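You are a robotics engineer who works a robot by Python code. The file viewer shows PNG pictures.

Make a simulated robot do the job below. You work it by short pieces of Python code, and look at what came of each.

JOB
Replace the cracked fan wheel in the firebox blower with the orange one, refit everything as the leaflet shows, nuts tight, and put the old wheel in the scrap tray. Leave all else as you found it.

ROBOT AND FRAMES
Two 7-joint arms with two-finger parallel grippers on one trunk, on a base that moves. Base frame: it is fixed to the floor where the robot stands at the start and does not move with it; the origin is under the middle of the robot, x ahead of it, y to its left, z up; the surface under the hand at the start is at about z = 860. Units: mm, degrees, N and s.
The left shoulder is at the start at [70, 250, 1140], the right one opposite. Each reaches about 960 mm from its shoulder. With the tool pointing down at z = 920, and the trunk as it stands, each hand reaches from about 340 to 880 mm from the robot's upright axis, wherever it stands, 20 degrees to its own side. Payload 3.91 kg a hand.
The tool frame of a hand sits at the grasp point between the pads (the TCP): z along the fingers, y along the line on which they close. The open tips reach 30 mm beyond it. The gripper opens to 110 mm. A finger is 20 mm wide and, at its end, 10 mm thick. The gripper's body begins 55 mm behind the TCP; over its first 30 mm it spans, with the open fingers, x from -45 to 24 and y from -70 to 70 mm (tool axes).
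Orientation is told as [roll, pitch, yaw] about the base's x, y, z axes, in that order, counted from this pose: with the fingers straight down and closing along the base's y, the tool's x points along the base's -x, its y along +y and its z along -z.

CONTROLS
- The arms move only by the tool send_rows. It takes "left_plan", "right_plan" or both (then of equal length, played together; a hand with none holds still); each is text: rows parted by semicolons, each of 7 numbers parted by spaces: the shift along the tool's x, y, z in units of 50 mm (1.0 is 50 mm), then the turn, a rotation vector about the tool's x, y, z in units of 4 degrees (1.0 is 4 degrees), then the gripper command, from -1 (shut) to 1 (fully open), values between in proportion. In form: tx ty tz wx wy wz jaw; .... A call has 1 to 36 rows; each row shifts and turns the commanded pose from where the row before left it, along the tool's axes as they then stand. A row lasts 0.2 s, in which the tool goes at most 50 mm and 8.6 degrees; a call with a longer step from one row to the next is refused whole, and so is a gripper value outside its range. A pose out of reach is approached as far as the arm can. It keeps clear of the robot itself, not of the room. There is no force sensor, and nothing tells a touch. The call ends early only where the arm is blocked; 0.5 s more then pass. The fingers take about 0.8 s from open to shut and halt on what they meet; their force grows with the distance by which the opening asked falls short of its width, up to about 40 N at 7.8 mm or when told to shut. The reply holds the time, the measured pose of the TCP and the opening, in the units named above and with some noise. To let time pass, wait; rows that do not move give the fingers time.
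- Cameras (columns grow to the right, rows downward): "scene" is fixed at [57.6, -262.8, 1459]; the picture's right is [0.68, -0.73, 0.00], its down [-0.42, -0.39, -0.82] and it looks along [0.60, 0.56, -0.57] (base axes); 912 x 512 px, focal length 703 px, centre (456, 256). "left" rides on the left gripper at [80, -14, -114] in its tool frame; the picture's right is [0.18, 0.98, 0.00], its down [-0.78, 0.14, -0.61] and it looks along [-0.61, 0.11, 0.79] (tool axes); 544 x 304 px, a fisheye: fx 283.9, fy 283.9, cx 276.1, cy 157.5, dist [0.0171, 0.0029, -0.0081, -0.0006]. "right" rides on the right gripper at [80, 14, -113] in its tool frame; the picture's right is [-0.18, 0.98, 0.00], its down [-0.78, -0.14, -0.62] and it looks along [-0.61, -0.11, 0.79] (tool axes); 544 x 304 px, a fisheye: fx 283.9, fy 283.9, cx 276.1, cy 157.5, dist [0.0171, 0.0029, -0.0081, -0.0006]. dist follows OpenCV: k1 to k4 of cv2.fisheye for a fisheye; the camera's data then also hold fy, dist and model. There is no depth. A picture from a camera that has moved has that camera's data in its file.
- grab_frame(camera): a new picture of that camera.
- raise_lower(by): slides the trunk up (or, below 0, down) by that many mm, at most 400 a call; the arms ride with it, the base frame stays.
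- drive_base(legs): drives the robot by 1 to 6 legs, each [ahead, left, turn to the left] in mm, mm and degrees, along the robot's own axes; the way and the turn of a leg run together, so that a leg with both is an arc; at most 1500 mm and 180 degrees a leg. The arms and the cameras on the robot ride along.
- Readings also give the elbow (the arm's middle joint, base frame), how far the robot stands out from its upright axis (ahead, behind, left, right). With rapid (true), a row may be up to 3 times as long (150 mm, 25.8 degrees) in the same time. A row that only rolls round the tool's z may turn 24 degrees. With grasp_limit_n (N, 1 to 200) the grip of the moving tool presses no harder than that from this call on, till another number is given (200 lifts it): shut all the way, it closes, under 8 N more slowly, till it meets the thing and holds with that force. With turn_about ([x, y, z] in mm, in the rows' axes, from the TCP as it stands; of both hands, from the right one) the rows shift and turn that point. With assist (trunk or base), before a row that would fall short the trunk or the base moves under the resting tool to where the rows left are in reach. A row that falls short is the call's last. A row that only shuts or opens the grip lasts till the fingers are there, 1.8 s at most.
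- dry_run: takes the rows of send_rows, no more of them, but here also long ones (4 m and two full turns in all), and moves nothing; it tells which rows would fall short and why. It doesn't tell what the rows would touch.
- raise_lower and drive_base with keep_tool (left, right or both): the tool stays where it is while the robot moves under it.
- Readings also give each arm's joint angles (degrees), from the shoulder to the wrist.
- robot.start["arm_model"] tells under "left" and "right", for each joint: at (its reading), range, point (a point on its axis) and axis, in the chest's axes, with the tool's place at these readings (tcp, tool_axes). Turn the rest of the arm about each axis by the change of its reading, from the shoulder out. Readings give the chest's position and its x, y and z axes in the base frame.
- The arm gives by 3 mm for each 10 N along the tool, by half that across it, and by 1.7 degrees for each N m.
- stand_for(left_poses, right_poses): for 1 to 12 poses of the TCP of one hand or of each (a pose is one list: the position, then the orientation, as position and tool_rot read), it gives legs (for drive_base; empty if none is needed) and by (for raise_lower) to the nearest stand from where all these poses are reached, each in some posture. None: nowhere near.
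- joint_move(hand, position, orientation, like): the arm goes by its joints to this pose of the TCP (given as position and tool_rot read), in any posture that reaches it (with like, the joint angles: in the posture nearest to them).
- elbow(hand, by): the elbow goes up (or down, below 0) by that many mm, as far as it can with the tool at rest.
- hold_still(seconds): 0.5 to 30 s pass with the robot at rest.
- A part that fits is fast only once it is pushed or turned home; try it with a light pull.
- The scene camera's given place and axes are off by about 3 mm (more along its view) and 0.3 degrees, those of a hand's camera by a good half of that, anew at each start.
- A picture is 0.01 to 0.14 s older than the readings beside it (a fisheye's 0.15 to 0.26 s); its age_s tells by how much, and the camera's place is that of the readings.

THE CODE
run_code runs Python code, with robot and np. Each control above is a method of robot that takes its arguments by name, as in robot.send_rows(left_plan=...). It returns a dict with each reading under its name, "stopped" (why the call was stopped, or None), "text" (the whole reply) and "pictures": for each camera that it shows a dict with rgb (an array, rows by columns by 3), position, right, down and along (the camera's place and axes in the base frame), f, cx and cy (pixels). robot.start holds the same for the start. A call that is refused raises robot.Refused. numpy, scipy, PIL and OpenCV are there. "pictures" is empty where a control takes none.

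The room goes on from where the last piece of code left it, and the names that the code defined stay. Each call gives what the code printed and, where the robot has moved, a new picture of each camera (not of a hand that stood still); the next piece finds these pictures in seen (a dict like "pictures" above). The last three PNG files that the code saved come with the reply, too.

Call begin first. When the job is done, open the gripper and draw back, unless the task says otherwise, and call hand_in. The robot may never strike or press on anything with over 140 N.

Request:
begin()

```text
The code runs in /workdir/runs/start0.
time: 0.0
left_position: [388.4, 372.6, 1126.9]
left_tool_rot: [0.0, -0.1, 0.1]
left_gripper_width: 110.1
left_joint angles: [-2.3, 116.9, 20.6, 126.6, 121.8, -87.1, 41.4]
left_elbow: [96.5, 601.9, 1329.4]
right_position: [492.4, -95.6, 1120.8]
right_tool_rot: [-0.2, 0.1, 0.0]
right_gripper_width: 110.0
right_joint angles: [104.2, 32.6, -80.1, 109.6, -72.6, 102.1, -100.0]
right_elbow: [406.6, -447.1, 1228.0]
trunk travel left (down, up): [-575.0, 365.0]
robot x, y, heading: [0.7, -2.7, -0.2]
stands out: [537.0, 290.0, 692.0, 520.0]
chest position: [2.6, 1.5, 1139.8]
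chest axes: [[1.0, 0.0, -0.003], [0.0, 1.0, -0.0009], [0.003, 0.0009, 1.0]]
at 0 s; pictures: scene, right, left
```

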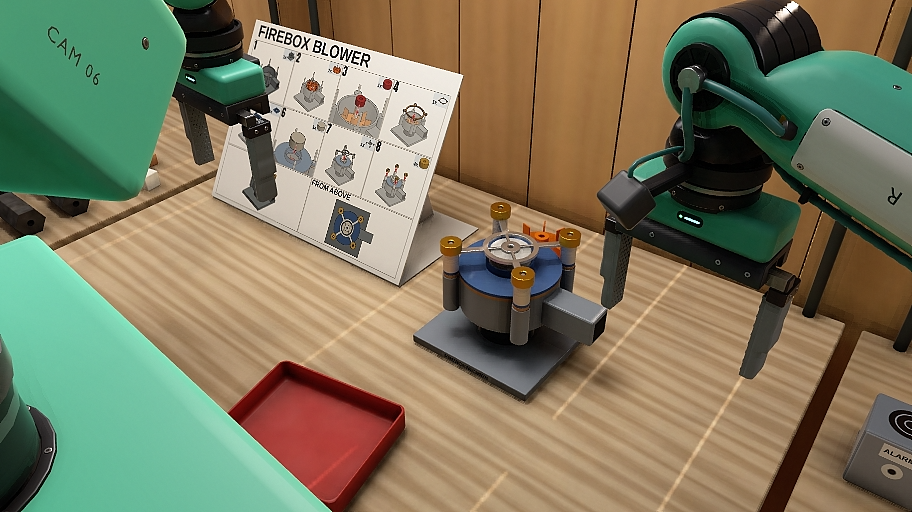

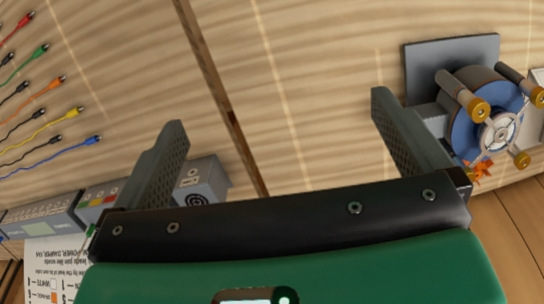

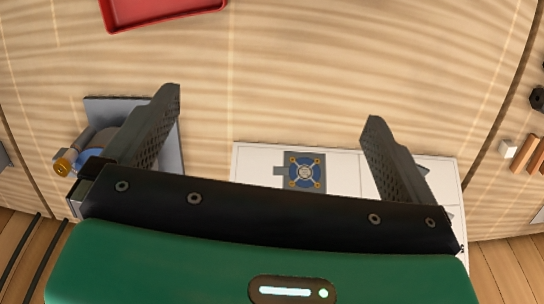

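```python
from PIL import Image
import cv2, json, os
print(robot.start.keys())
print(robot.start['text'] if 'text' in robot.start else '')
print(robot.start['arm_model'])
for k,v in robot.start['pictures'].items():
    print(k,{a:b for a,b in v.items() if a!='rgb'})
def crop(rgb,box,s,name):
    im=Image.fromarray(rgb).crop(box); im=im.resize((int(im.width*s),int(im.height*s)),Image.LANCZOS); im.save(name)
sc=robot.start['pictures']['scene']['rgb']
crop(sc,(200,10,480,300),4,'a.png')
crop(sc,(400,180,630,410),4.5,'b.png')
print(dir(robot))
```

```text
dict_keys(['stopped', 'text', 'time', 'left_position', 'left_tool_rot', 'left_gripper_width', 'left_joint angles', 'left_elbow', 'right_position', 'right_tool_rot', 'right_gripper_width', 'right_joint angles', 'right_elbow', 'trunk travel left (down, up)', 'robot x, y, heading', 'stands out', 'chest position', 'chest axes', 'pictures', 'arm_model'])
time: 0.0
left_position: [388.4, 372.6, 1126.9]
left_tool_rot: [0.0, -0.1, 0.1]
left_gripper_width: 110.1
left_joint angles: [-2.3, 116.9, 20.6, 126.6, 121.8, -87.1, 41.4]
left_elbow: [96.5, 601.9, 1329.4]
right_position: [492.4, -95.6, 1120.8]
right_tool_rot: [-0.2, 0.1, 0.0]
right_gripper_width: 110.0
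right_joint angles: [104.2, 32.6, -80.1, 109.6, -72.6, 102.1, -100.0]
right_elbow: [406.6, -447.1, 1228.0]
trunk travel left (down, up): [-575.0, 365.0]
robot x, y, heading: [0.7, -2.7, -0.2]
stands out: [537.0, 290.0, 692.0, 520.0]
chest position: [2.6, 1.5, 1139.8]
chest axes: [[1.0, 0.0, -0.003], [0.0, 1.0, -0.0009], [0.003, 0.0009, 1.0]]
{'left': {'at': [-2.27, 116.94, 20.56, 126.59, 121.81, -87.13, 41.38], 'range': [[-66.0, 170.0], [-23.0, 147.0], [-147.0, 147.0], [2.0, 144.0], [-164.0, 164.0], [-115.0, 115.0], [-172.0, 172.0]], 'point': [[66.6, 173.3, 0.7], [66.6, 248.9, 0.8], [68.5, 355.9, 55.2], [92.1, 602.2, 187.8], [192.5, 536.6, 192.8], [381.4, 370.7, 181.1], [381.7, 370.8, 126.1]], 'axis': [[0.0, -1.0, -0.0009], [0.9993, 0.0, -0.0366], [-0.0166, -0.8911, -0.4536], [0.3205, 0.425, -0.8466], [-0.7506, 0.6591, 0.0467], [-0.66, -0.7513, -0.0044], [-0.0054, -0.0011, 1.0]], 'slides': [False, False, False, False, False, False, False], 'tcp': [382.4, 370.9, -8.9], 'tool_axes': [[-1.0, -0.0014, -0.0054], [-0.0014, 1.0, 0.0011], [0.0054, 0.0011, -1.0]]}, 'right': {'at': [104.19, 32.59, -80.13, 109.64, -72.62, 102.08, -100.02], 'range': [[-66.0, 170.0], [-23.0, 147.0], [-147.0, 147.0], [2.0, 144.0], [-164.0, 164.0], [-115.0, 115.0], [-172.0, 172.0]], 'point': [[66.6, -175.5, 0.4], [66.6, -251.1, 0.3], [164.5, -315.7, 25.3], [402.5, -450.0, 89.7], [441.1, -340.6, 120.6], [483.8, -98.4, 173.7], [484.1, -98.3, 118.7]], 'axis': [[0.0, -1.0, -0.0009], [0.248, 0.0009, -0.9688], [0.8162, -0.5388, 0.2085], [-0.3338, -0.1453, 0.9314], [0.1697, 0.9626, 0.211], [-0.9846, 0.1746, -0.0049], [0.0051, 0.0009, -1.0]], 'slides': [False, False, False, False, False, False, False], 'tcp': [484.8, -98.2, -16.3], 'tool_axes': [[-1.0, 0.0007, -0.0051], [0.0007, 1.0, 0.0009], [0.0051, 0.0009,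 -1.0]]}}
scene {'position': array([  57.6, -262.8, 1459. ]), 'right': array([ 0.6835, -0.73  ,  0.    ]), 'down': array([-0.4169, -0.3904, -0.8208]), 'along': array([ 0.5992,  0.561 , -0.5712]), 'f': 703.4, 'cx': 456.0, 'cy': 256.0, 'age_s': 0.051}
right {'position': array([ 412.4,  -81.2, 1233.5]), 'right': array([ 0.1801,  0.9837, -0.0019]), 'down': array([ 0.7747, -0.1406,  0.6165]), 'along': array([ 0.6061, -0.1125, -0.7874]), 'f': 283.9, 'cx': 276.1, 'cy': 157.5, 'fy': 283.9, 'dist': array([ 0.0171,  0.0029, -0.0081, -0.0006]), 'model': 'fisheye', 'age_s': 0.203}
left {'position': array([ 310.3,  359.4, 1239.5]), 'right': array([-1.786e-01,  9.839e-01,  4.000e-04]), 'down': array([0.7759, 0.1406, 0.615 ]), 'along': array([ 0.605 ,  0.1101, -0.7886]), 'f': 283.9, 'cx': 276.1, 'cy': 157.5, 'fy': 283.9, 'dist': array([ 0.0171,  0.0029, -0.0081, -0.0006]), 'model': 'fisheye', 'age_s': 0.178}
['Refused', '__class__', '__delattr__', '__dict__', '__dir__', '__doc__', '__eq__', '__firstlineno__', '__format__', '__ge__', '__getattr__', '__getattribute__', '__getstate__', '__gt__', '__hash__', '__init__', '__init_subclass__', '__le__', '__lt__', '__module__', '__ne__', '__new__', '__reduce__', '__reduce_ex__', '__repr__', '__setattr__', '__sizeof__', '__static_attributes__', '__str__', '__subclasshook__', '__weakref__', '_answer', '_n', 'start']
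at 0 s; pictures: a.png, b.png
```

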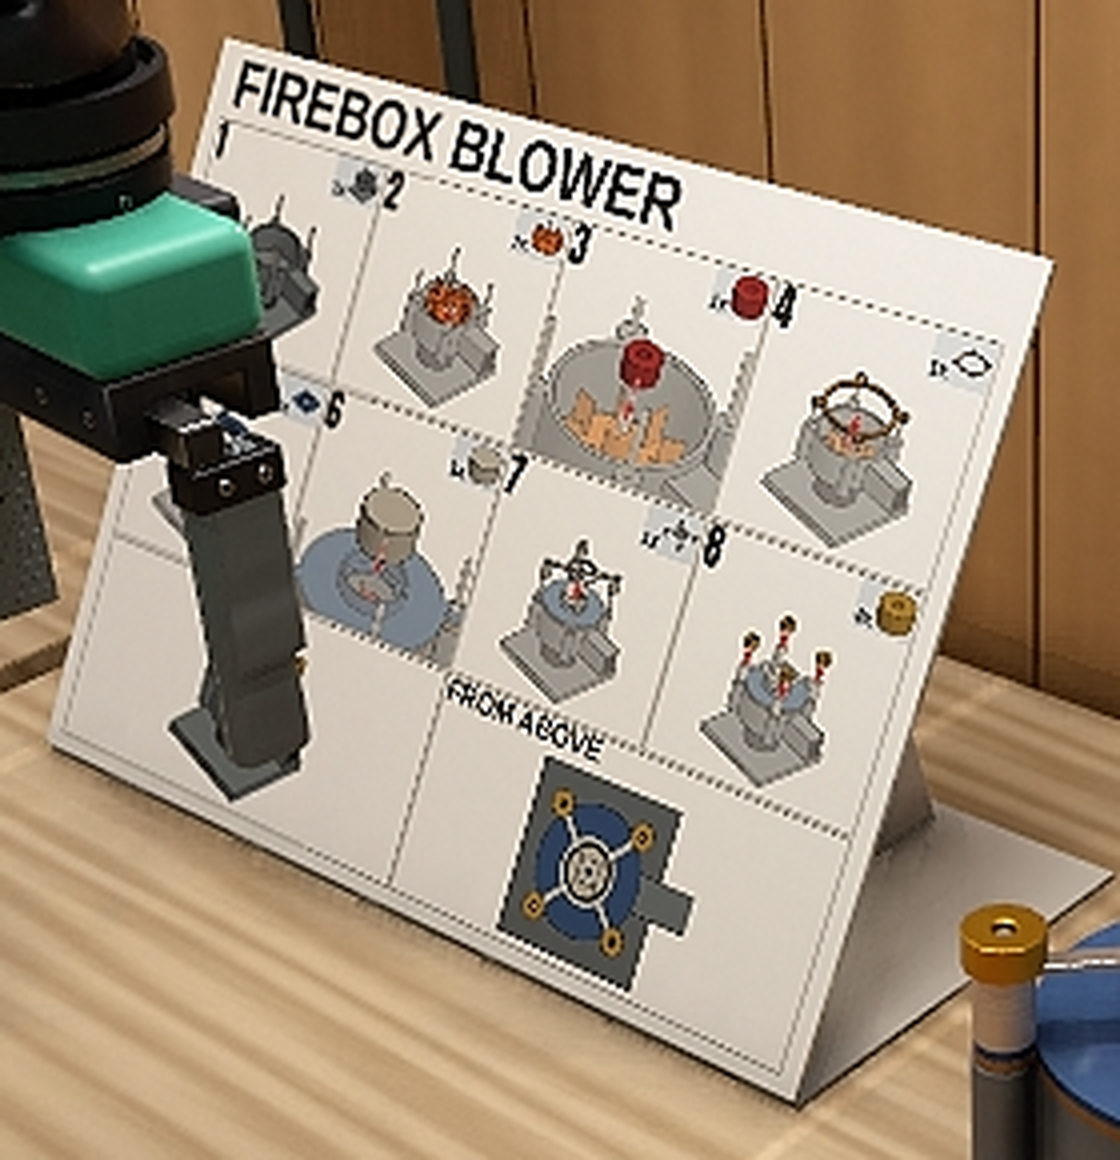

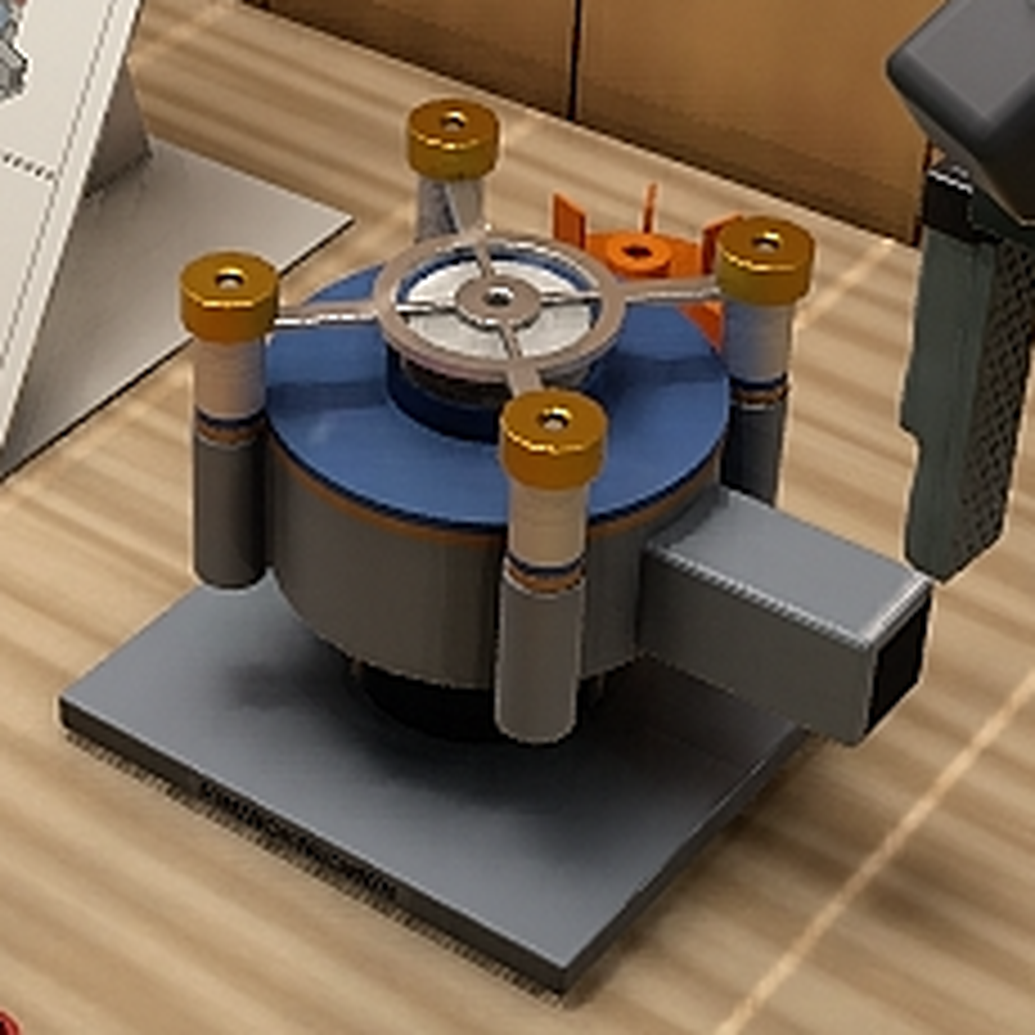

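```python
from scipy.spatial.transform import Rotation as Rot
from scipy.optimize import least_squares
from PIL import ImageDraw
np.set_printoptions(precision=2,suppress=True,linewidth=160)
R0=np.diag([-1.,1,-1])
def Rm(rpy): return Rot.from_euler('xyz',rpy,degrees=True).as_matrix()@R0
def rpy(R): return Rot.from_matrix(R@R0.T).as_euler('xyz',degrees=True)
def ray(c,u,v):
    x=(u-c['cx'])/c['f']; y=(v-c['cy'])/c.get('fy',c['f'])
    if c.get('model')=='fisheye':
        td=np.hypot(x,y); t=td; k=c['dist']
        for i in range(20): t=td/(1+k[0]*t**2+k[1]*t**4+k[2]*t**6+k[3]*t**8)
        s=np.sin(t)/max(td,1e-9); d=np.array([x*s,y*s,np.cos(t)])
    else: d=np.array([x,y,1.]); d/=np.linalg.norm(d)
    return d[0]*np.array(c['right'])+d[1]*np.array(c['down'])+d[2]*np.array(c['along'])
def proj(c,P):
    P=np.asarray(P,float); d=P-np.array(c['position'])
    x=d@np.array(c['right']); y=d@np.array(c['down']); z=d@np.array(c['along'])
    if c.get('model')=='fisheye':
        r=np.hypot(x,y); t=np.arctan2(r,z); k=c['dist']
        td=t*(1+k[0]*t**2+k[1]*t**4+k[2]*t**6+k[3]*t**8); s=td/np.maximum(r,1e-9)
        return np.stack([c['cx']+c['f']*x*s,c['cy']+c['f']*y*s],-1)
    return np.stack([c['cx']+c['f']*x/z,c['cy']+c['f']*y/z],-1)
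def onz(c,u,v,z):
    d=ray(c,u,v); p=np.array(c['position']); return p+d*(z-p[2])/d[2]
def tri(obs):
    A=np.zeros((3,3)); b=np.zeros(3)
    for c,u,v in obs:
        d=ray(c,u,v); M=np.eye(3)-np.outer(d,d); A+=M; b+=M@np.array(c['position'])
    P=np.linalg.solve(A,b)
    return P,[np.round(proj(c,P)-[u,v],1).tolist() for c,u,v in obs]
S0=robot.start['pictures']
c=S0['scene']
for n,(u,v) in dict(base1=(414,342),base2=(526,401),leafL=(213,197),leafR=(400,286),tray1=(287,372),tray2=(404,422),tray3=(340,511),edge=(840,325),edge2=(764,505),edge3=(598,234),edge4=(50,246),edge5=(212,175)).items(): print(n,onz(c,u,v,860))
print(tri([(c,523,273),(S0['right'],479,109)]))
print(tri([(c,450,243),(S0['right'],539,96)]))
print(tri([(c,570,234),(S0['right'],522,160)]))
print(tri([(c,510,246),(S0['right'],504,132)]))
print(tri([(c,541,236),(S0['right'],481,170)]))
print(tri([(c,414,337),(S0['right'],500,33),(S0['left'],177,97)]))
print(tri([(c,526,395),(S0['right'],404,43),(S0['left'],84,96)]))
crop(S0['right']['rgb'],(380,10,544,210),5,'a.png')
crop(S0['left']['rgb'],(0,0,544,304),2.5,'b.png')
```

```text
base1 [510.2  233.89 860.  ]
base2 [527.87  67.18 860.  ]
leafL [532.22 745.88 860.  ]
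leafR [578.34 332.5  860.  ]
tray1 [368.08 306.91 860.  ]
tray2 [410.22 146.63 860.  ]
tray3 [288.82 109.42 860.  ]
edge [ 913.7  -148.66  860.  ]
edge2 [ 579.55 -191.1   860.  ]
edge3 [881.36 204.78 860.  ]
edge4 [283.07 794.79 860.  ]
edge5 [572.95 816.86 860.  ]
(array([ 563.44,  111.01, 1002.71]), [[-0.7, -0.9], [-1.1, -0.2]])
(array([556.19, 214.22, 998.77]), [[-0.3, -0.9], [-0.7, -0.4]])
(array([ 474.3 ,   -0.79, 1159.08]), [[1.9, -14.9], [-15.8, -26.0]])
(array([ 598.35,  158.62, 1002.13]), [[-0.9, -2.8], [-2.3, -1.5]])
(array([732.07, 209.65, 929.49]), [[-0.9, -2.4], [-1.7, -1.1]])
(array([515.78, 243.65, 862.68]), [[-2.2, -2.2], [-2.9, -2.1], [-0.1, 2.2]])
(array([530.06,  72.66, 864.44]), [[-2.3, -0.1], [-1.8, -0.5], [-0.1, 1.5]])
at 0 s; pictures: a.png, b.png
```

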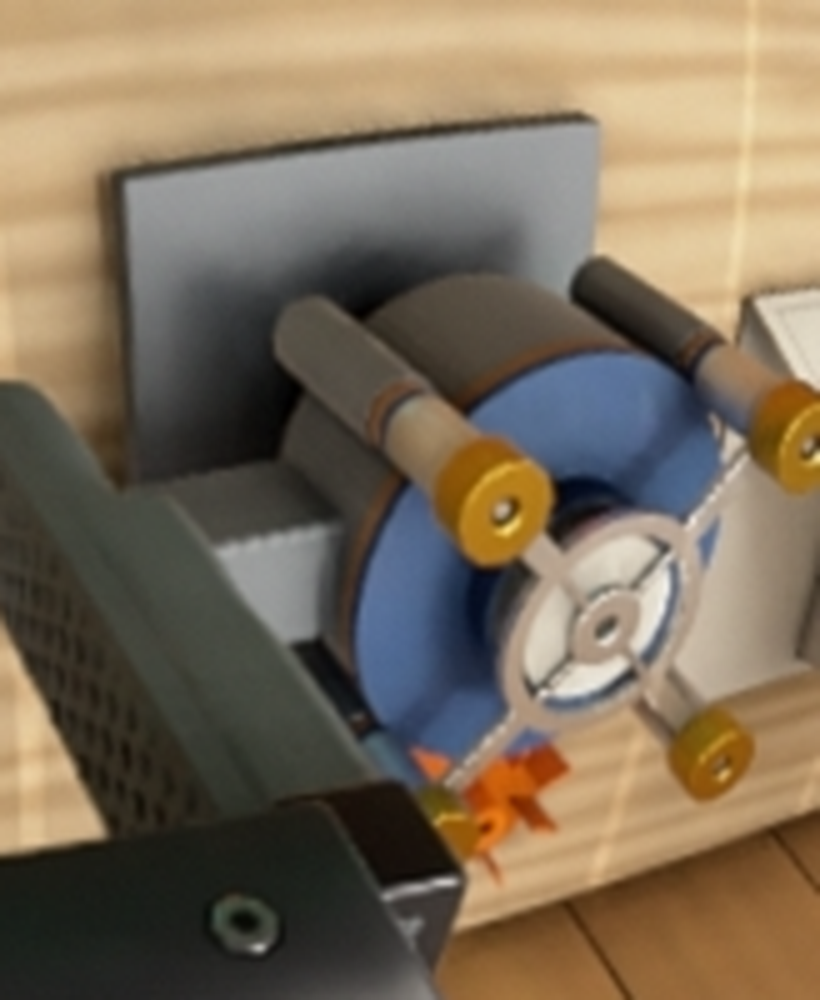

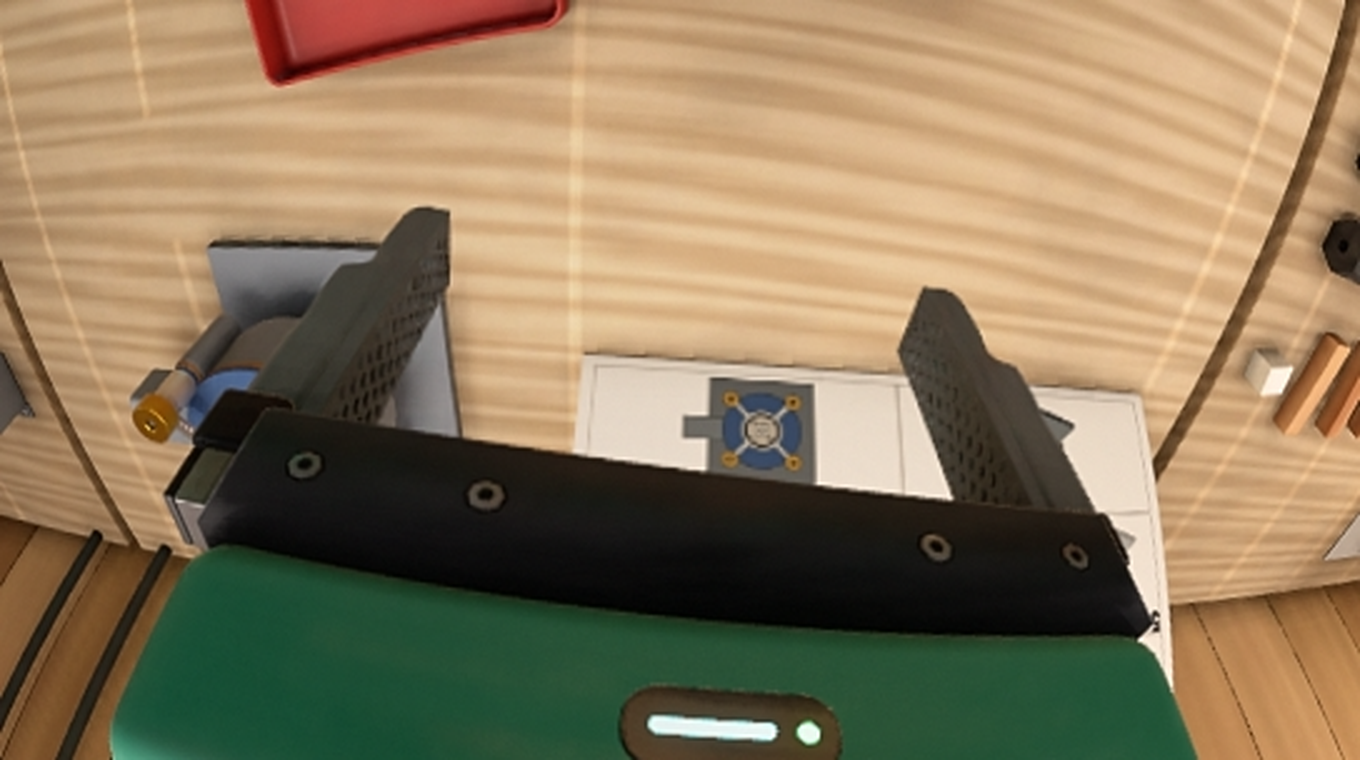

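```python
ST=dict(robot.start); JAW={'left':1.,'right':1.}
def upd(r):
    for k,v in r.items():
        if k not in('pictures',): ST[k]=v
    if r.get('stopped'): print('STOPPED',r['stopped'])
    return r
def pose(h): return np.array(ST[h+'_position'],float),Rm(ST[h+'_tool_rot'])
def jw(w): return float(np.clip(w/55.-1,-1,1))
def mkrows(p,R,p1,R1,jaw,v=40,w=8,n=None):
    d=np.asarray(p1,float)-p; rv=Rot.from_matrix(R.T@R1).as_rotvec()
    ang=np.degrees(np.linalg.norm(rv))
    if n is None: n=int(max(1,np.ceil(np.linalg.norm(d)/v),np.ceil(ang/w)))
    rows=[]; Rc=R.copy(); dR=Rot.from_rotvec(rv/n).as_matrix()
    for i in range(n):
        t=Rc.T@(d/n)/50; rows.append(list(t)+list(np.degrees(rv/n)/4)+[jaw]); Rc=Rc@dR
    return rows
def txt(rows): return '; '.join(' '.join('%.5f'%x for x in r) for r in rows)
def send(h,rows,**kw):
    r=None
    for i in range(0,len(rows),36):
        r=upd(robot.send_rows(**{h+'_plan':txt(rows[i:i+36])},**kw)); JAW[h]=rows[i:i+36][-1][6]
        if r.get('stopped'): break
    return r
def show(h): print(h,ST[h+'_position'],ST[h+'_tool_rot'],'w',ST[h+'_gripper_width'],'J',ST[h+'_joint angles'],'t',ST['time'])
def go(h,p1=None,rot=None,jaw=None,v=40,w=8,quiet=False,**kw):
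    p,R=pose(h)
    R1=R if rot is None else (Rm(rot) if np.ndim(rot)==1 else rot)
    if p1 is None: p1=p
    r=send(h,mkrows(p,R,p1,R1,JAW[h] if jaw is None else jaw,v,w),**kw)
    if not quiet: show(h)
    return r
def dry(h,p1,rot):
    p,R=pose(h); R1=Rm(rot) if np.ndim(rot)==1 else rot
    r=robot.dry_run(**{h+'_plan':txt(mkrows(p,R,p1,R1,JAW[h],n=12))}); print(r['text'])
def grab(cam):
    r=robot.grab_frame(camera=cam); upd(r); return r['pictures'][cam]
def save(c,name,s=2.5,box=None,flip=False):
    im=Image.fromarray(c['rgb'])
    if box: im=im.crop(box)
    im=im.resize((int(im.width*s),int(im.height*s)),Image.LANCZOS)
    if flip: im=im.rotate(180)
    im.save(name)
dry('left',[400,500,1080],[0,-45,0])
r=go('left',[400,500,1080],[0,-45,0]); print(r['text'])
c=grab('left'); save(c,'a.png',flip=True)
```

```text
every row is in reach
left [399.2, 499.5, 1081.5] [-0.2, -44.7, 0.1] w 110.1 J [-6.4, 54.2, 50.9, 136.5, 70.8, -101.4, 16.4] t 2.6
time: 2.6
left_position: [399.2, 499.5, 1081.5]
left_tool_rot: [-0.2, -44.7, 0.1]
left_gripper_width: 110.1
left_joint angles: [-6.4, 54.2, 50.9, 136.5, 70.8, -101.4, 16.4]
left_elbow: [58.5, 584.7, 917.9]
right_position: [492.3, -95.7, 1121.1]
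right_tool_rot: [-0.2, 0.1, 0.0]
right_gripper_width: 110.0
right_joint angles: [104.1, 32.6, -80.2, 109.6, -72.7, 102.1, -100.1]
right_elbow: [406.6, -447.1, 1228.0]
left joints allow a turn about the tool's z of: [190.0, -160.0]
trunk travel left (down, up): [-575.0, 365.0]
robot x, y, heading: [0.7, -2.7, -0.2]
stands out: [537.0, 290.0, 663.0, 520.0]
chest position: [2.8, 1.3, 1140.3]
chest axes: [[1.0, 0.0, -0.0027], [0.0, 1.0, -0.0011], [0.0027, 0.0011, 1.0]]
at 3 s; pictures: scene, left, a.png
```

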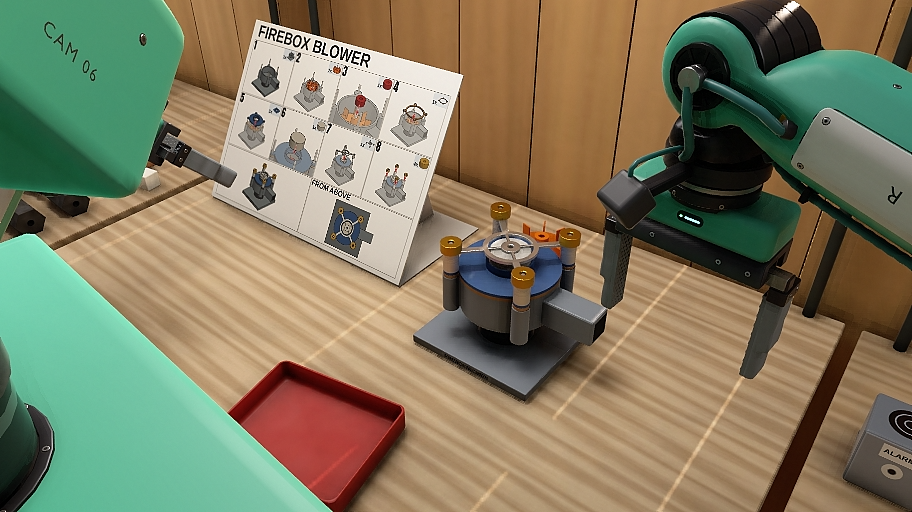

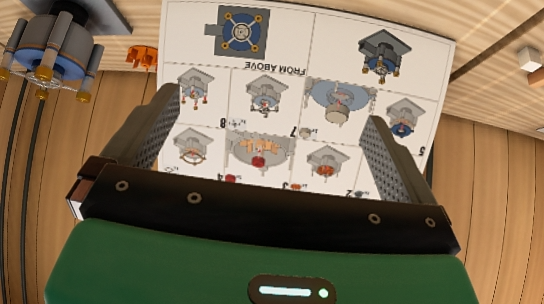

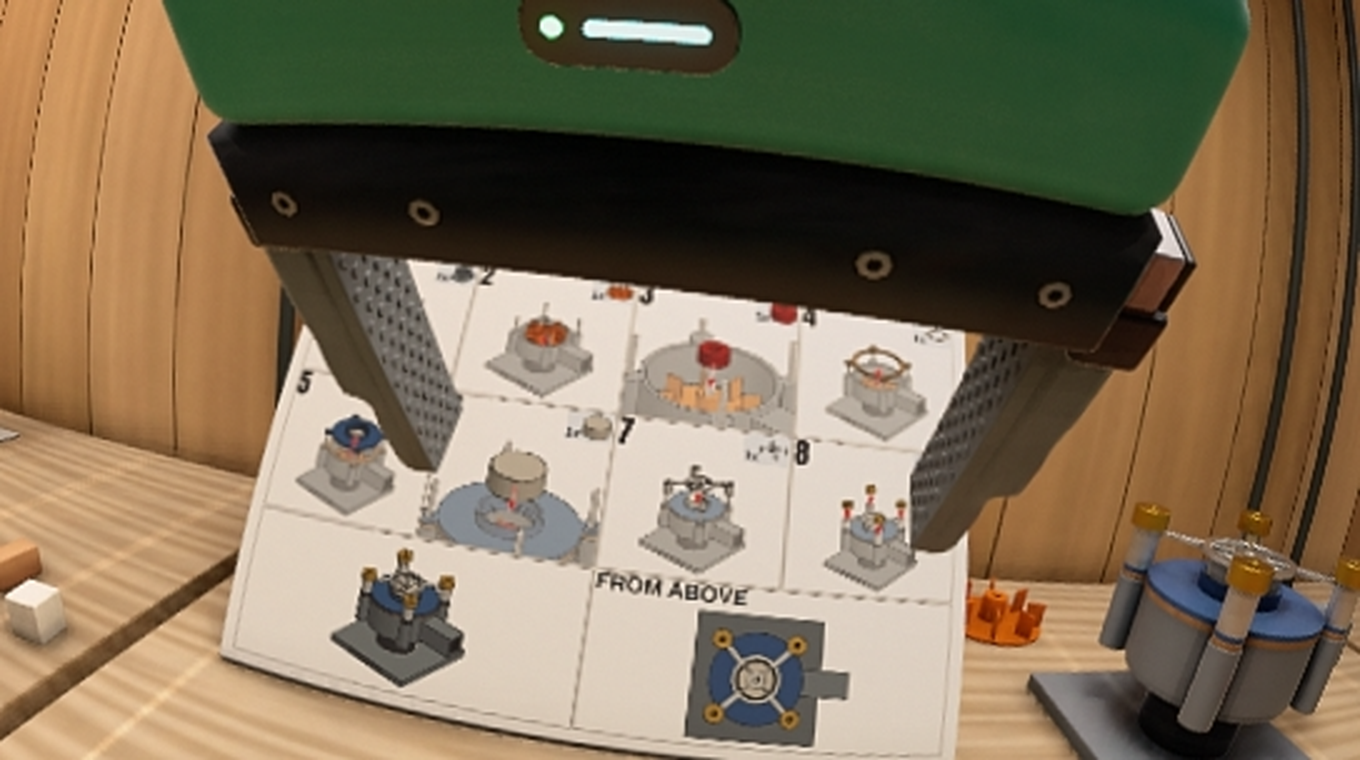

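```python
L1=c; sc=seen['scene']
def fl(x,y,s=2.5): return (544-x/s-0.5,304-y/s-0.5)
for n,a,b in [('red',(360,100),fl(714,354)),('cyl',(297,141),fl(518,468)),('above',(348,227),fl(755,679)),('bl',(213,197),fl(221,657)),('w2',(311,86),fl(545,333)),('p5',(254,116),fl(357,433)),('orange',(541,236),fl(995,593))]:
    print(n,tri([(sc,*a),(L1,*b)]))
save(sc,'a.png',4.5,(210,10,470,290))
```

```text
red (array([ 673.99,  506.64, 1057.68]), [[0.1, 0.4], [0.1, 0.3]])
cyl (array([617.4 , 599.47, 984.49]), [[-0.3, -1.5], [-0.4, -1.6]])
above (array([591.02, 455.64, 899.36]), [[0.1, -0.4], [-0.0, -0.4]])
bl (array([535.66, 751.47, 858.58]), [[0.2, -1.1], [0.0, -1.3]])
w2 (array([ 659.98,  605.24, 1057.16]), [[0.1, 0.1], [0.1, 0.1]])
p5 (array([609.08, 698.94, 993.49]), [[0.7, 1.7], [0.6, 1.9]])
orange (array([793.66, 250.48, 879.65]), [[0.2, -1.0], [-0.1, -0.8]])
at 3 s; pictures: a.png
```

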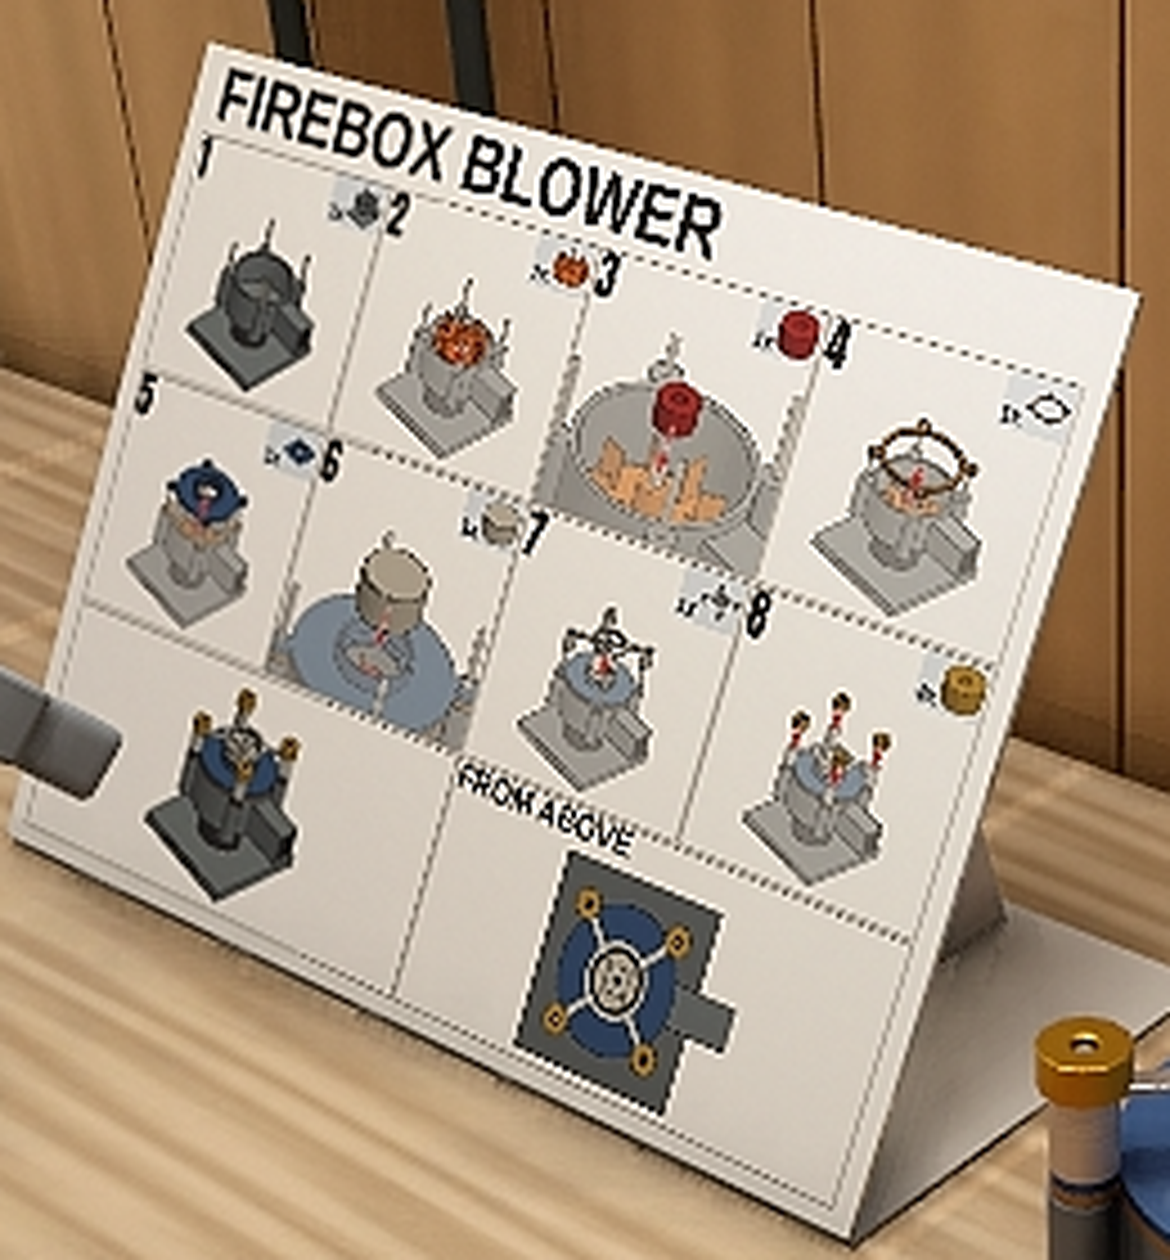

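```python
CAMOFF={'left':np.array([80,-14,-114.]),'right':np.array([80,14,-113.])}
def lookpose(h,P,rot,dist,ang=22):
    R=Rm(rot); d=R@np.array([-np.sin(np.radians(ang)),0,np.cos(np.radians(ang))])
    return np.array(P)-dist*d-R@CAMOFF[h]
upd(robot.elbow(hand='left',by=150)); print(ST['left_elbow'])
n=np.array([-0.87,-0.095,0.48]); P0=np.array([674,506.6,1057.7])
ims=[]
for P in [(678,470,1055),(660,620,1050),(612,630,970),(628,460,970)]:
    p=lookpose('left',P,[0,-48,6],205); tip=p+Rm([0,-48,6])[:,2]*30
    print(p,(tip-P0)@n)
    go('left',p,[0,-48,6]); print(ST['left_elbow']); ims.append(grab('left'))
def mosaic(cs,name,s,box,flip=False,cols=2):
    L=[]
    for c in cs:
        im=Image.fromarray(c['rgb']).crop(box); im=im.resize((int(im.width*s),int(im.height*s)),Image.LANCZOS)
        L.append(im.rotate(180) if flip else im)
    W,H=L[0].size; o=Image.new('RGB',(W*min(cols,len(L)),H*((len(L)+cols-1)//cols)))
    for i,im in enumerate(L): o.paste(im,(W*(i%cols),H*(i//cols)))
    o.save(name)
mosaic(ims[:2],'a.png',3.6,(100,0,460,200),True,1); mosaic(ims[2:],'b.png',3.6,(100,0,460,200),True,1)
```

```text
[-53.2, 623.1, 1064.6]
[ 622.45  478.24 1108.28] 42.67992333325779
left [622.5, 475.7, 1107.7] [0.5, -47.8, 5.7] w 110.1 J [-44.5, 103.3, 53.7, 111.0, 69.1, -57.7, 46.1] t 6.4
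[154.2, 634.8, 1204.2]
[ 604.45  628.24 1103.28] 41.68992333325779
left [604.1, 628.2, 1105.7] [-0.8, -48.3, 6.3] w 110.1 J [-38.9, 92.3, 51.7, 96.7, 80.6, -55.5, 17.4] t 7.8
[100.0, 648.8, 1155.2]
[ 556.45  638.24 1023.28] 44.099923333257735
left [558.4, 638.5, 1024.0] [0.8, -48.2, 5.6] w 110.1 J [-46.5, 81.8, 53.7, 104.0, 72.5, -51.4, 17.4] t 8.9
[47.8, 648.4, 1102.3]
[ 572.45  468.24 1023.28] 46.329923333257724
left [572.2, 468.5, 1024.4] [-0.6, -47.8, 6.3] w 110.1 J [-45.7, 94.6, 46.0, 121.4, 56.4, -54.4, 53.4] t 11.0
[113.1, 645.9, 1161.9]
at 11 s; pictures: scene, left, a.png, b.png
```

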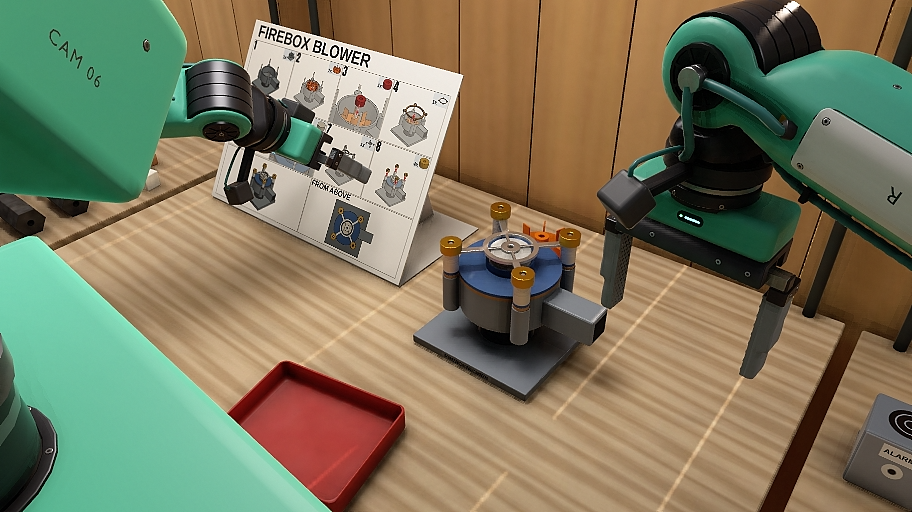

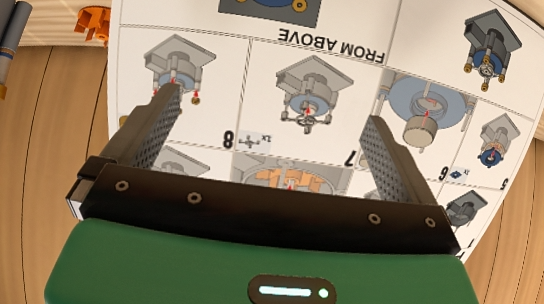

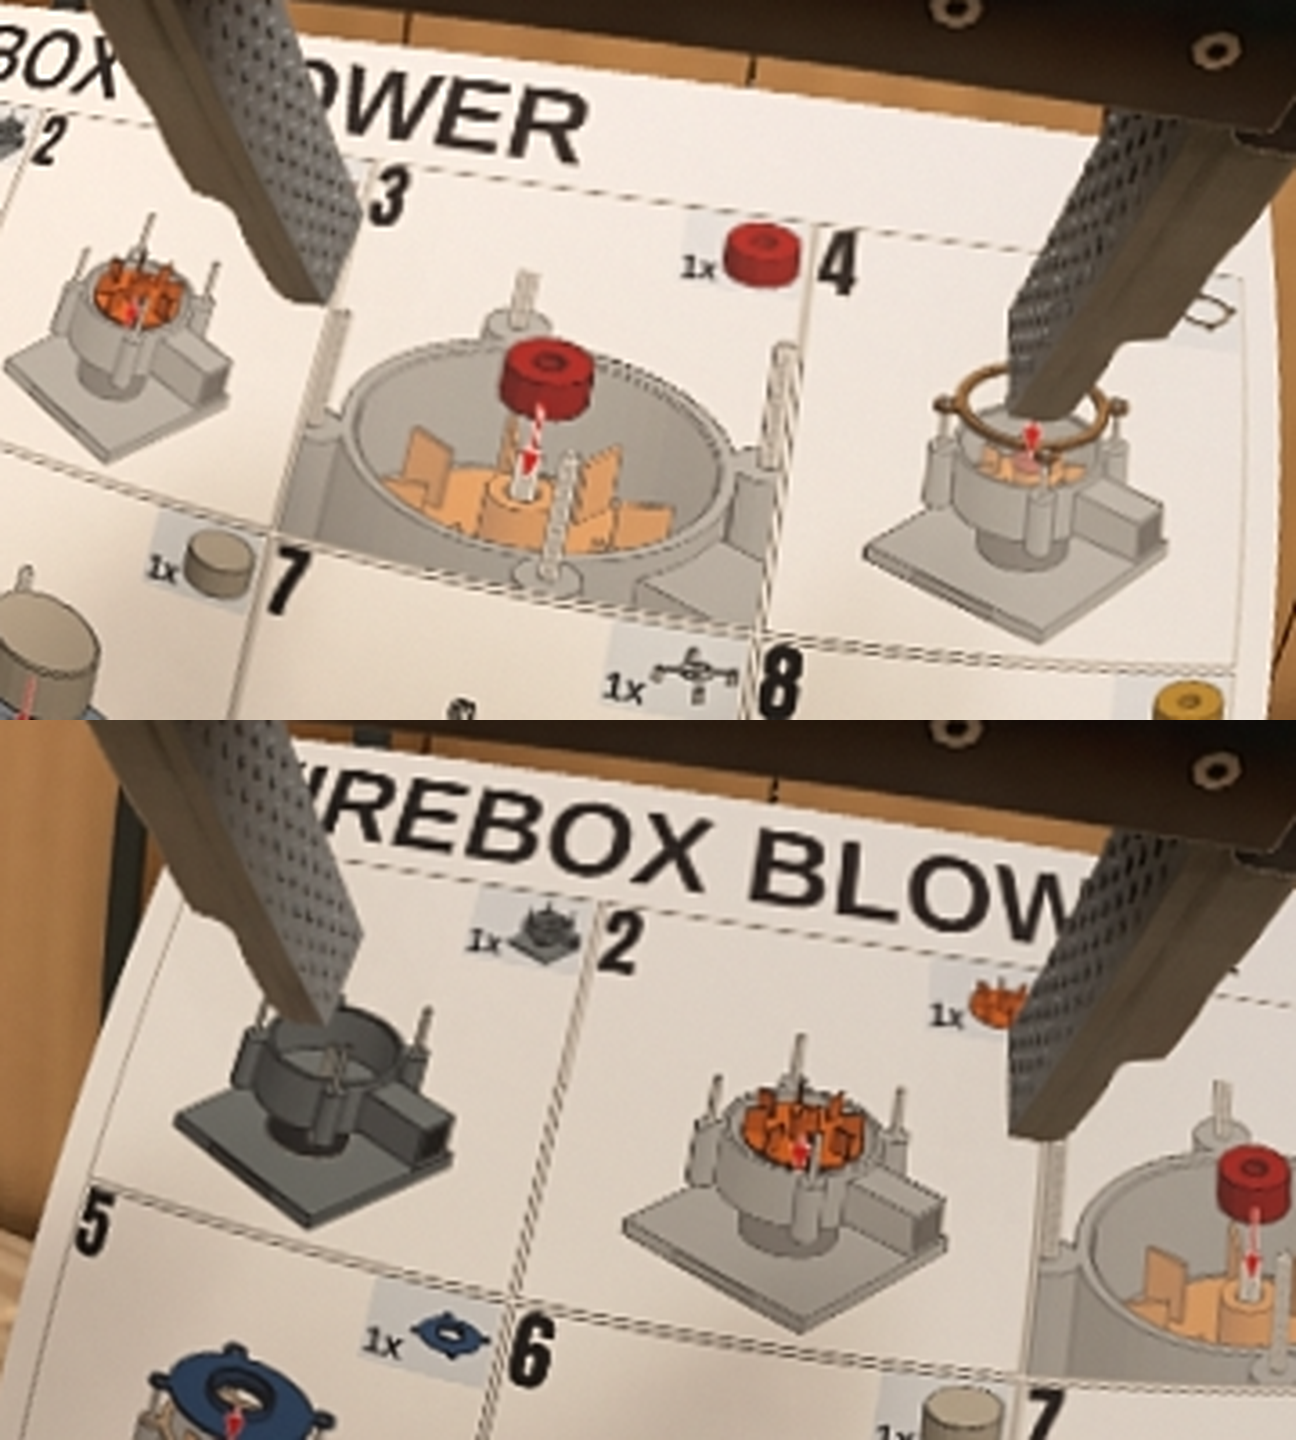

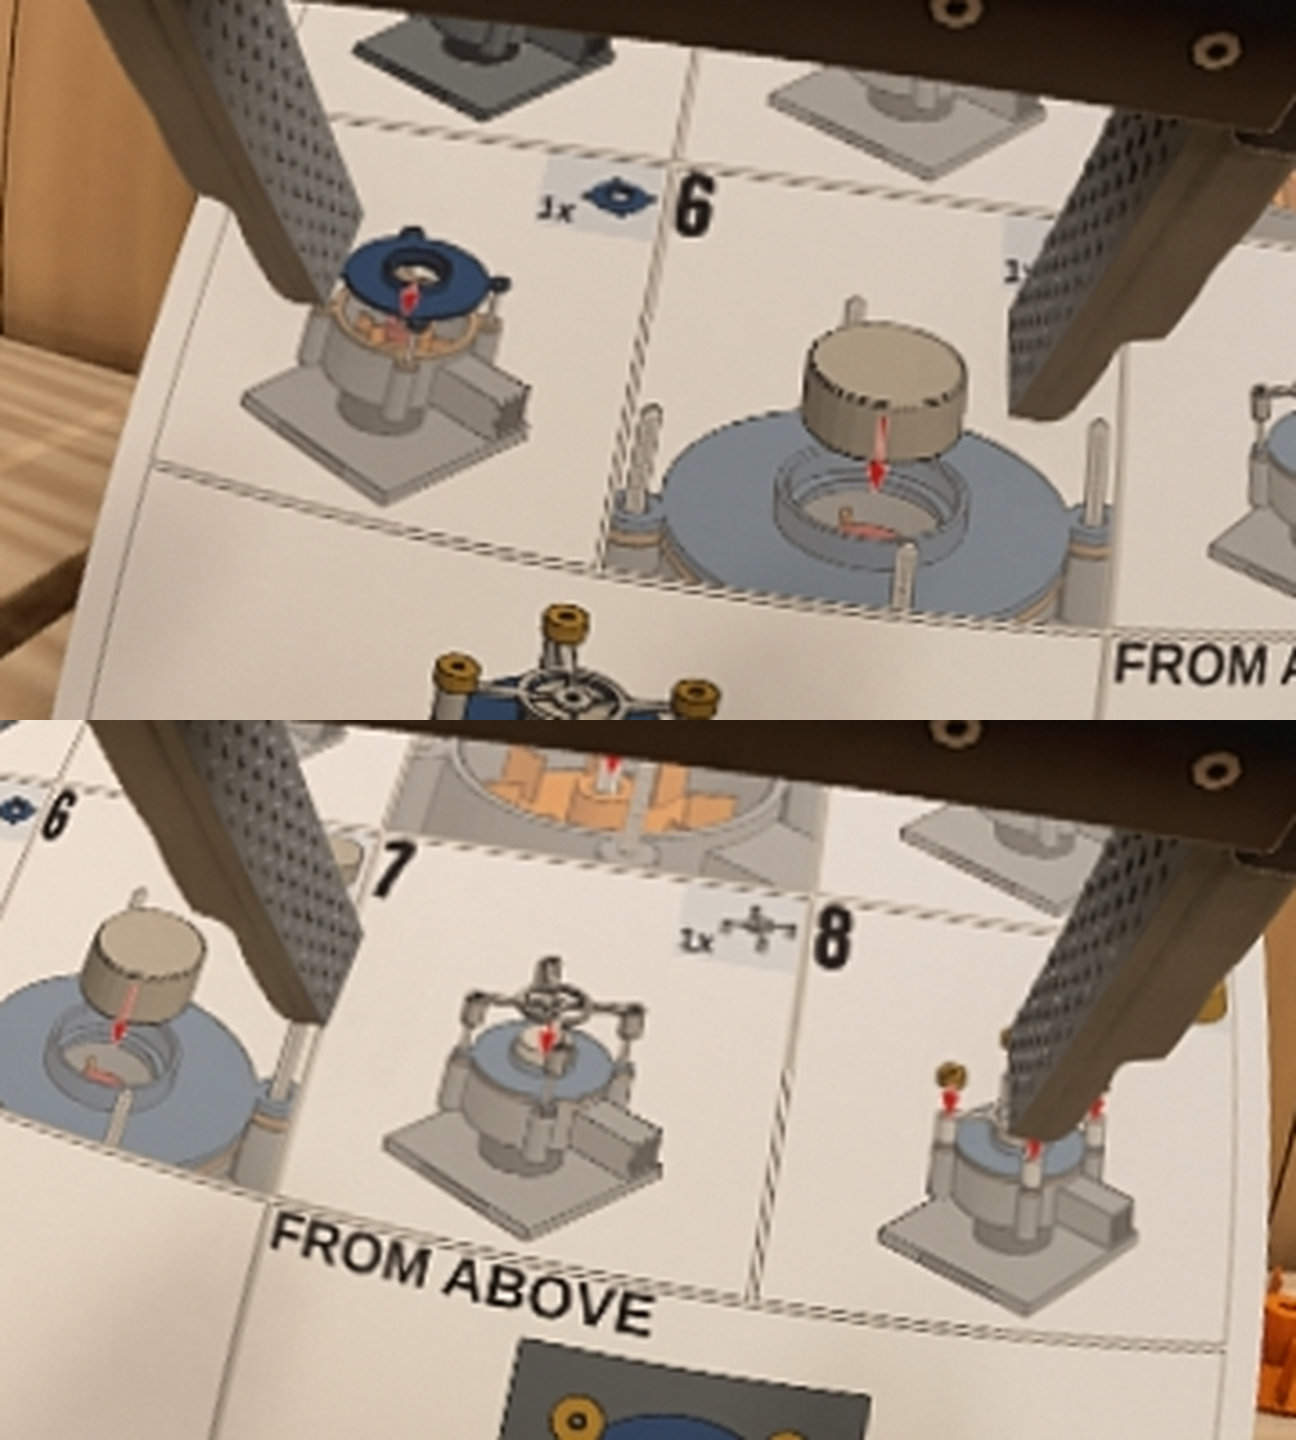

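```python
go('left',[480,420,1090],[0,-30,0])
for i in range(5):
    c=grab('left'); print(ST['time'],ST['left_position'],ST['left_tool_rot'],ST['right_position'],ST['right_tool_rot'],c['position'],c['along'])
for i in range(4):
    send('left',[[0,0,0,0,0,0,1]]); show('left')
```

```text
left [480.2, 418.0, 1086.8] [0.3, -30.1, 0.0] w 110.1 J [-33.2, 94.1, 52.0, 128.7, 83.9, -80.0, 42.7] t 12.4
12.4 [480.2, 418.0, 1086.8] [0.3, -30.1, 0.0] [490.6, -95.5, 1121.7] [-0.2, 0.1, 0.0] [ 353.5  403.6 1143.8] [ 0.92  0.11 -0.38]
12.4 [480.2, 418.0, 1086.8] [0.3, -30.1, 0.0] [490.6, -95.5, 1121.7] [-0.2, 0.1, 0.0] [ 353.5  403.6 1143.8] [ 0.92  0.11 -0.38]
12.4 [480.2, 418.0, 1086.8] [0.3, -30.1, 0.0] [490.6, -95.5, 1121.7] [-0.2, 0.1, 0.0] [ 353.5  403.6 1143.8] [ 0.92  0.11 -0.38]
12.4 [480.2, 418.0, 1086.8] [0.3, -30.1, 0.0] [490.6, -95.5, 1121.7] [-0.2, 0.1, 0.0] [ 353.5  403.6 1143.8] [ 0.92  0.11 -0.38]
12.4 [480.2, 418.0, 1086.8] [0.3, -30.1, 0.0] [490.6, -95.5, 1121.7] [-0.2, 0.1, 0.0] [ 353.5  403.6 1143.8] [ 0.92  0.11 -0.38]
left [480.1, 417.8, 1086.9] [0.3, -30.0, 0.0] w 110.1 J [-33.2, 94.1, 52.0, 128.7, 83.9, -80.0, 42.7] t 12.9
left [480.1, 417.9, 1086.8] [0.3, -30.0, 0.0] w 110.1 J [-33.2, 94.1, 52.0, 128.7, 83.9, -80.0, 42.7] t 13.1
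left [480.1, 417.8, 1086.8] [0.3, -30.0, 0.0] w 110.1 J [-33.2, 94.1, 52.0, 128.7, 83.9, -80.0, 42.7] t 13.4
left [480.1, 417.8, 1086.8] [0.3, -30.0, 0.0] w 110.1 J [-33.2, 94.1, 52.0, 128.7, 83.9, -80.0, 42.7] t 13.7
at 14 s; pictures: scene, left
```

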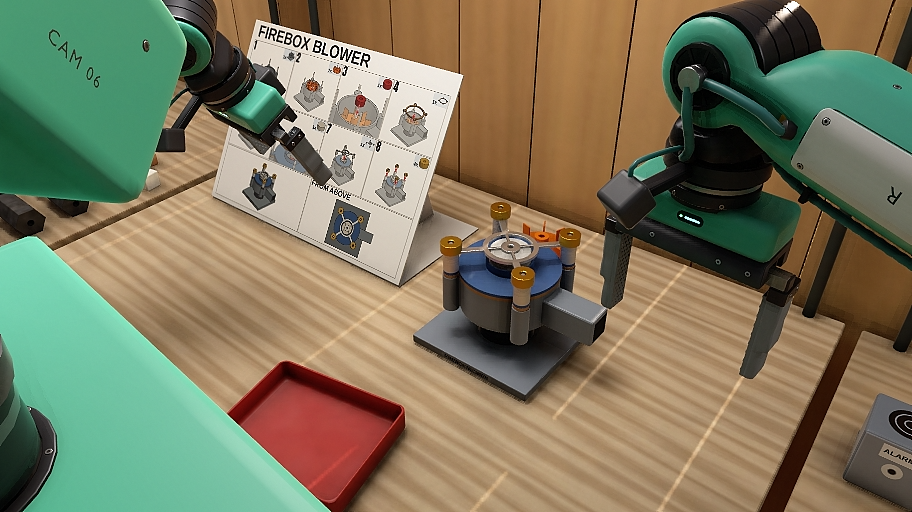

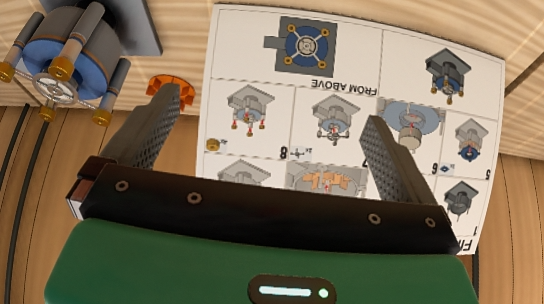

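```python
CMD={h:pose(h) for h in('left','right')}
def resync(h): CMD[h]=pose(h)
def apply_rows(h,rows):
    p,R=CMD[h]
    for r in rows:
        p=p+R@np.array(r[:3])*50; R=R@Rot.from_rotvec(np.radians(np.array(r[3:6])*4)).as_matrix()
    CMD[h]=(p,R)
def send(h,rows,**kw):
    r=None
    for i in range(0,len(rows),36):
        ch=rows[i:i+36]
        r=upd(robot.send_rows(**{h+'_plan':txt(ch)},**kw)); JAW[h]=ch[-1][6]; apply_rows(h,ch)
        if r.get('stopped'):
            print(r['text']); resync(h); break
    return r
def err(h,p1,R1):
    p,R=pose(h); return np.asarray(p1)-p, Rot.from_matrix(R1@R.T).as_rotvec()
def go(h,p1=None,rot=None,jaw=None,v=40,w=8,fix=0,tol=0.35,quiet=False,**kw):
    "absolute move of the commanded pose; fix= number of corrections on the measured pose"
    p,R=CMD[h]
    R1=R if rot is None else (Rm(rot) if np.ndim(rot)==1 else rot)
    p1=p if p1 is None else np.asarray(p1,float)
    r=send(h,mkrows(p,R,p1,R1,JAW[h] if jaw is None else jaw,v,w),**kw)
    if not r.get('stopped') and fix: r=settle(h,p1,R1,fix,tol) or r
    if not quiet: show(h)
    return r
def settle(h,p1,R1,n=3,tol=0.35,atol=0.25):
    r=None
    for i in range(n):
        e,a=err(h,p1,R1)
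        if np.linalg.norm(e)<tol and np.degrees(np.linalg.norm(a))<atol: break
        if np.linalg.norm(e)>12: print('large error',e); break
        p,R=CMD[h]
        r=send(h,mkrows(p,R,p+e*0.9,Rot.from_rotvec(a*0.9).as_matrix()@R,JAW[h],n=1)+[[0]*6+[JAW[h]]])
    return r
def rel(h,d,jaw=None,v=40,**kw): return go(h,CMD[h][0]+np.array(d,float),None,jaw,v,**kw)
def still(h,n=2,**kw): return send(h,[[0]*6+[JAW[h]]]*n,**kw)
def snap(h):
    upd(robot.hold_still(seconds=0.5)); c=grab(h); c['tcp']=pose(h) if h!='scene' else None; c['hand']=h; return c
go('left',[480,250,1120],[0,0,0])
go('left',[600,165,1070],[0,0,0])
for i in range(4):
    settle('left',[600,165,1070],Rm([0,0,0]),1,0.1); show('left'); print(CMD['left'][0],rpy(CMD['left'][1]))
V=[snap('left')]; save(V[0],'a.png',3,(60,0,484,220))
```

```text
left [483.0, 252.4, 1119.4] [0.0, -0.1, -0.1] w 110.1 J [-41.5, 129.6, 57.9, 116.1, 119.1, -84.9, 55.8] t 15.9
left [600.3, 166.7, 1068.7] [0.1, -0.1, -0.1] w 110.1 J [-59.4, 146.5, 65.1, 96.0, 114.2, -81.2, 55.0] t 17.2
left [599.9, 165.1, 1068.1] [0.1, -0.1, -0.1] w 110.1 J [-59.3, 146.4, 65.1, 96.2, 114.3, -81.2, 55.1] t 18.4
[ 599.73  163.47 1071.17] [-0.09  0.09  0.09]
left [600.9, 166.5, 1072.3] [-0.3, 0.2, 0.0] w 110.1 J [-59.2, 146.3, 65.3, 95.8, 114.9, -81.5, 54.6] t 18.9
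[ 599.82  163.38 1072.88] [-0.18  0.18  0.18]
left [599.7, 165.1, 1070.3] [0.1, 0.0, -0.1] w 110.1 J [-59.2, 146.5, 65.1, 96.1, 114.5, -81.3, 55.1] t 19.4
[ 599.01  162.03 1070.81] [ 0.09 -0.    0.18]
left [600.0, 165.1, 1070.6] [0.0, -0.1, -0.1] w 110.1 J [-59.2, 146.6, 65.1, 95.9, 114.5, -81.3, 54.9] t 19.9
[ 599.28  161.94 1070.54] [-0.    0.    0.27]
at 20 s; pictures: scene, left, a.png
```

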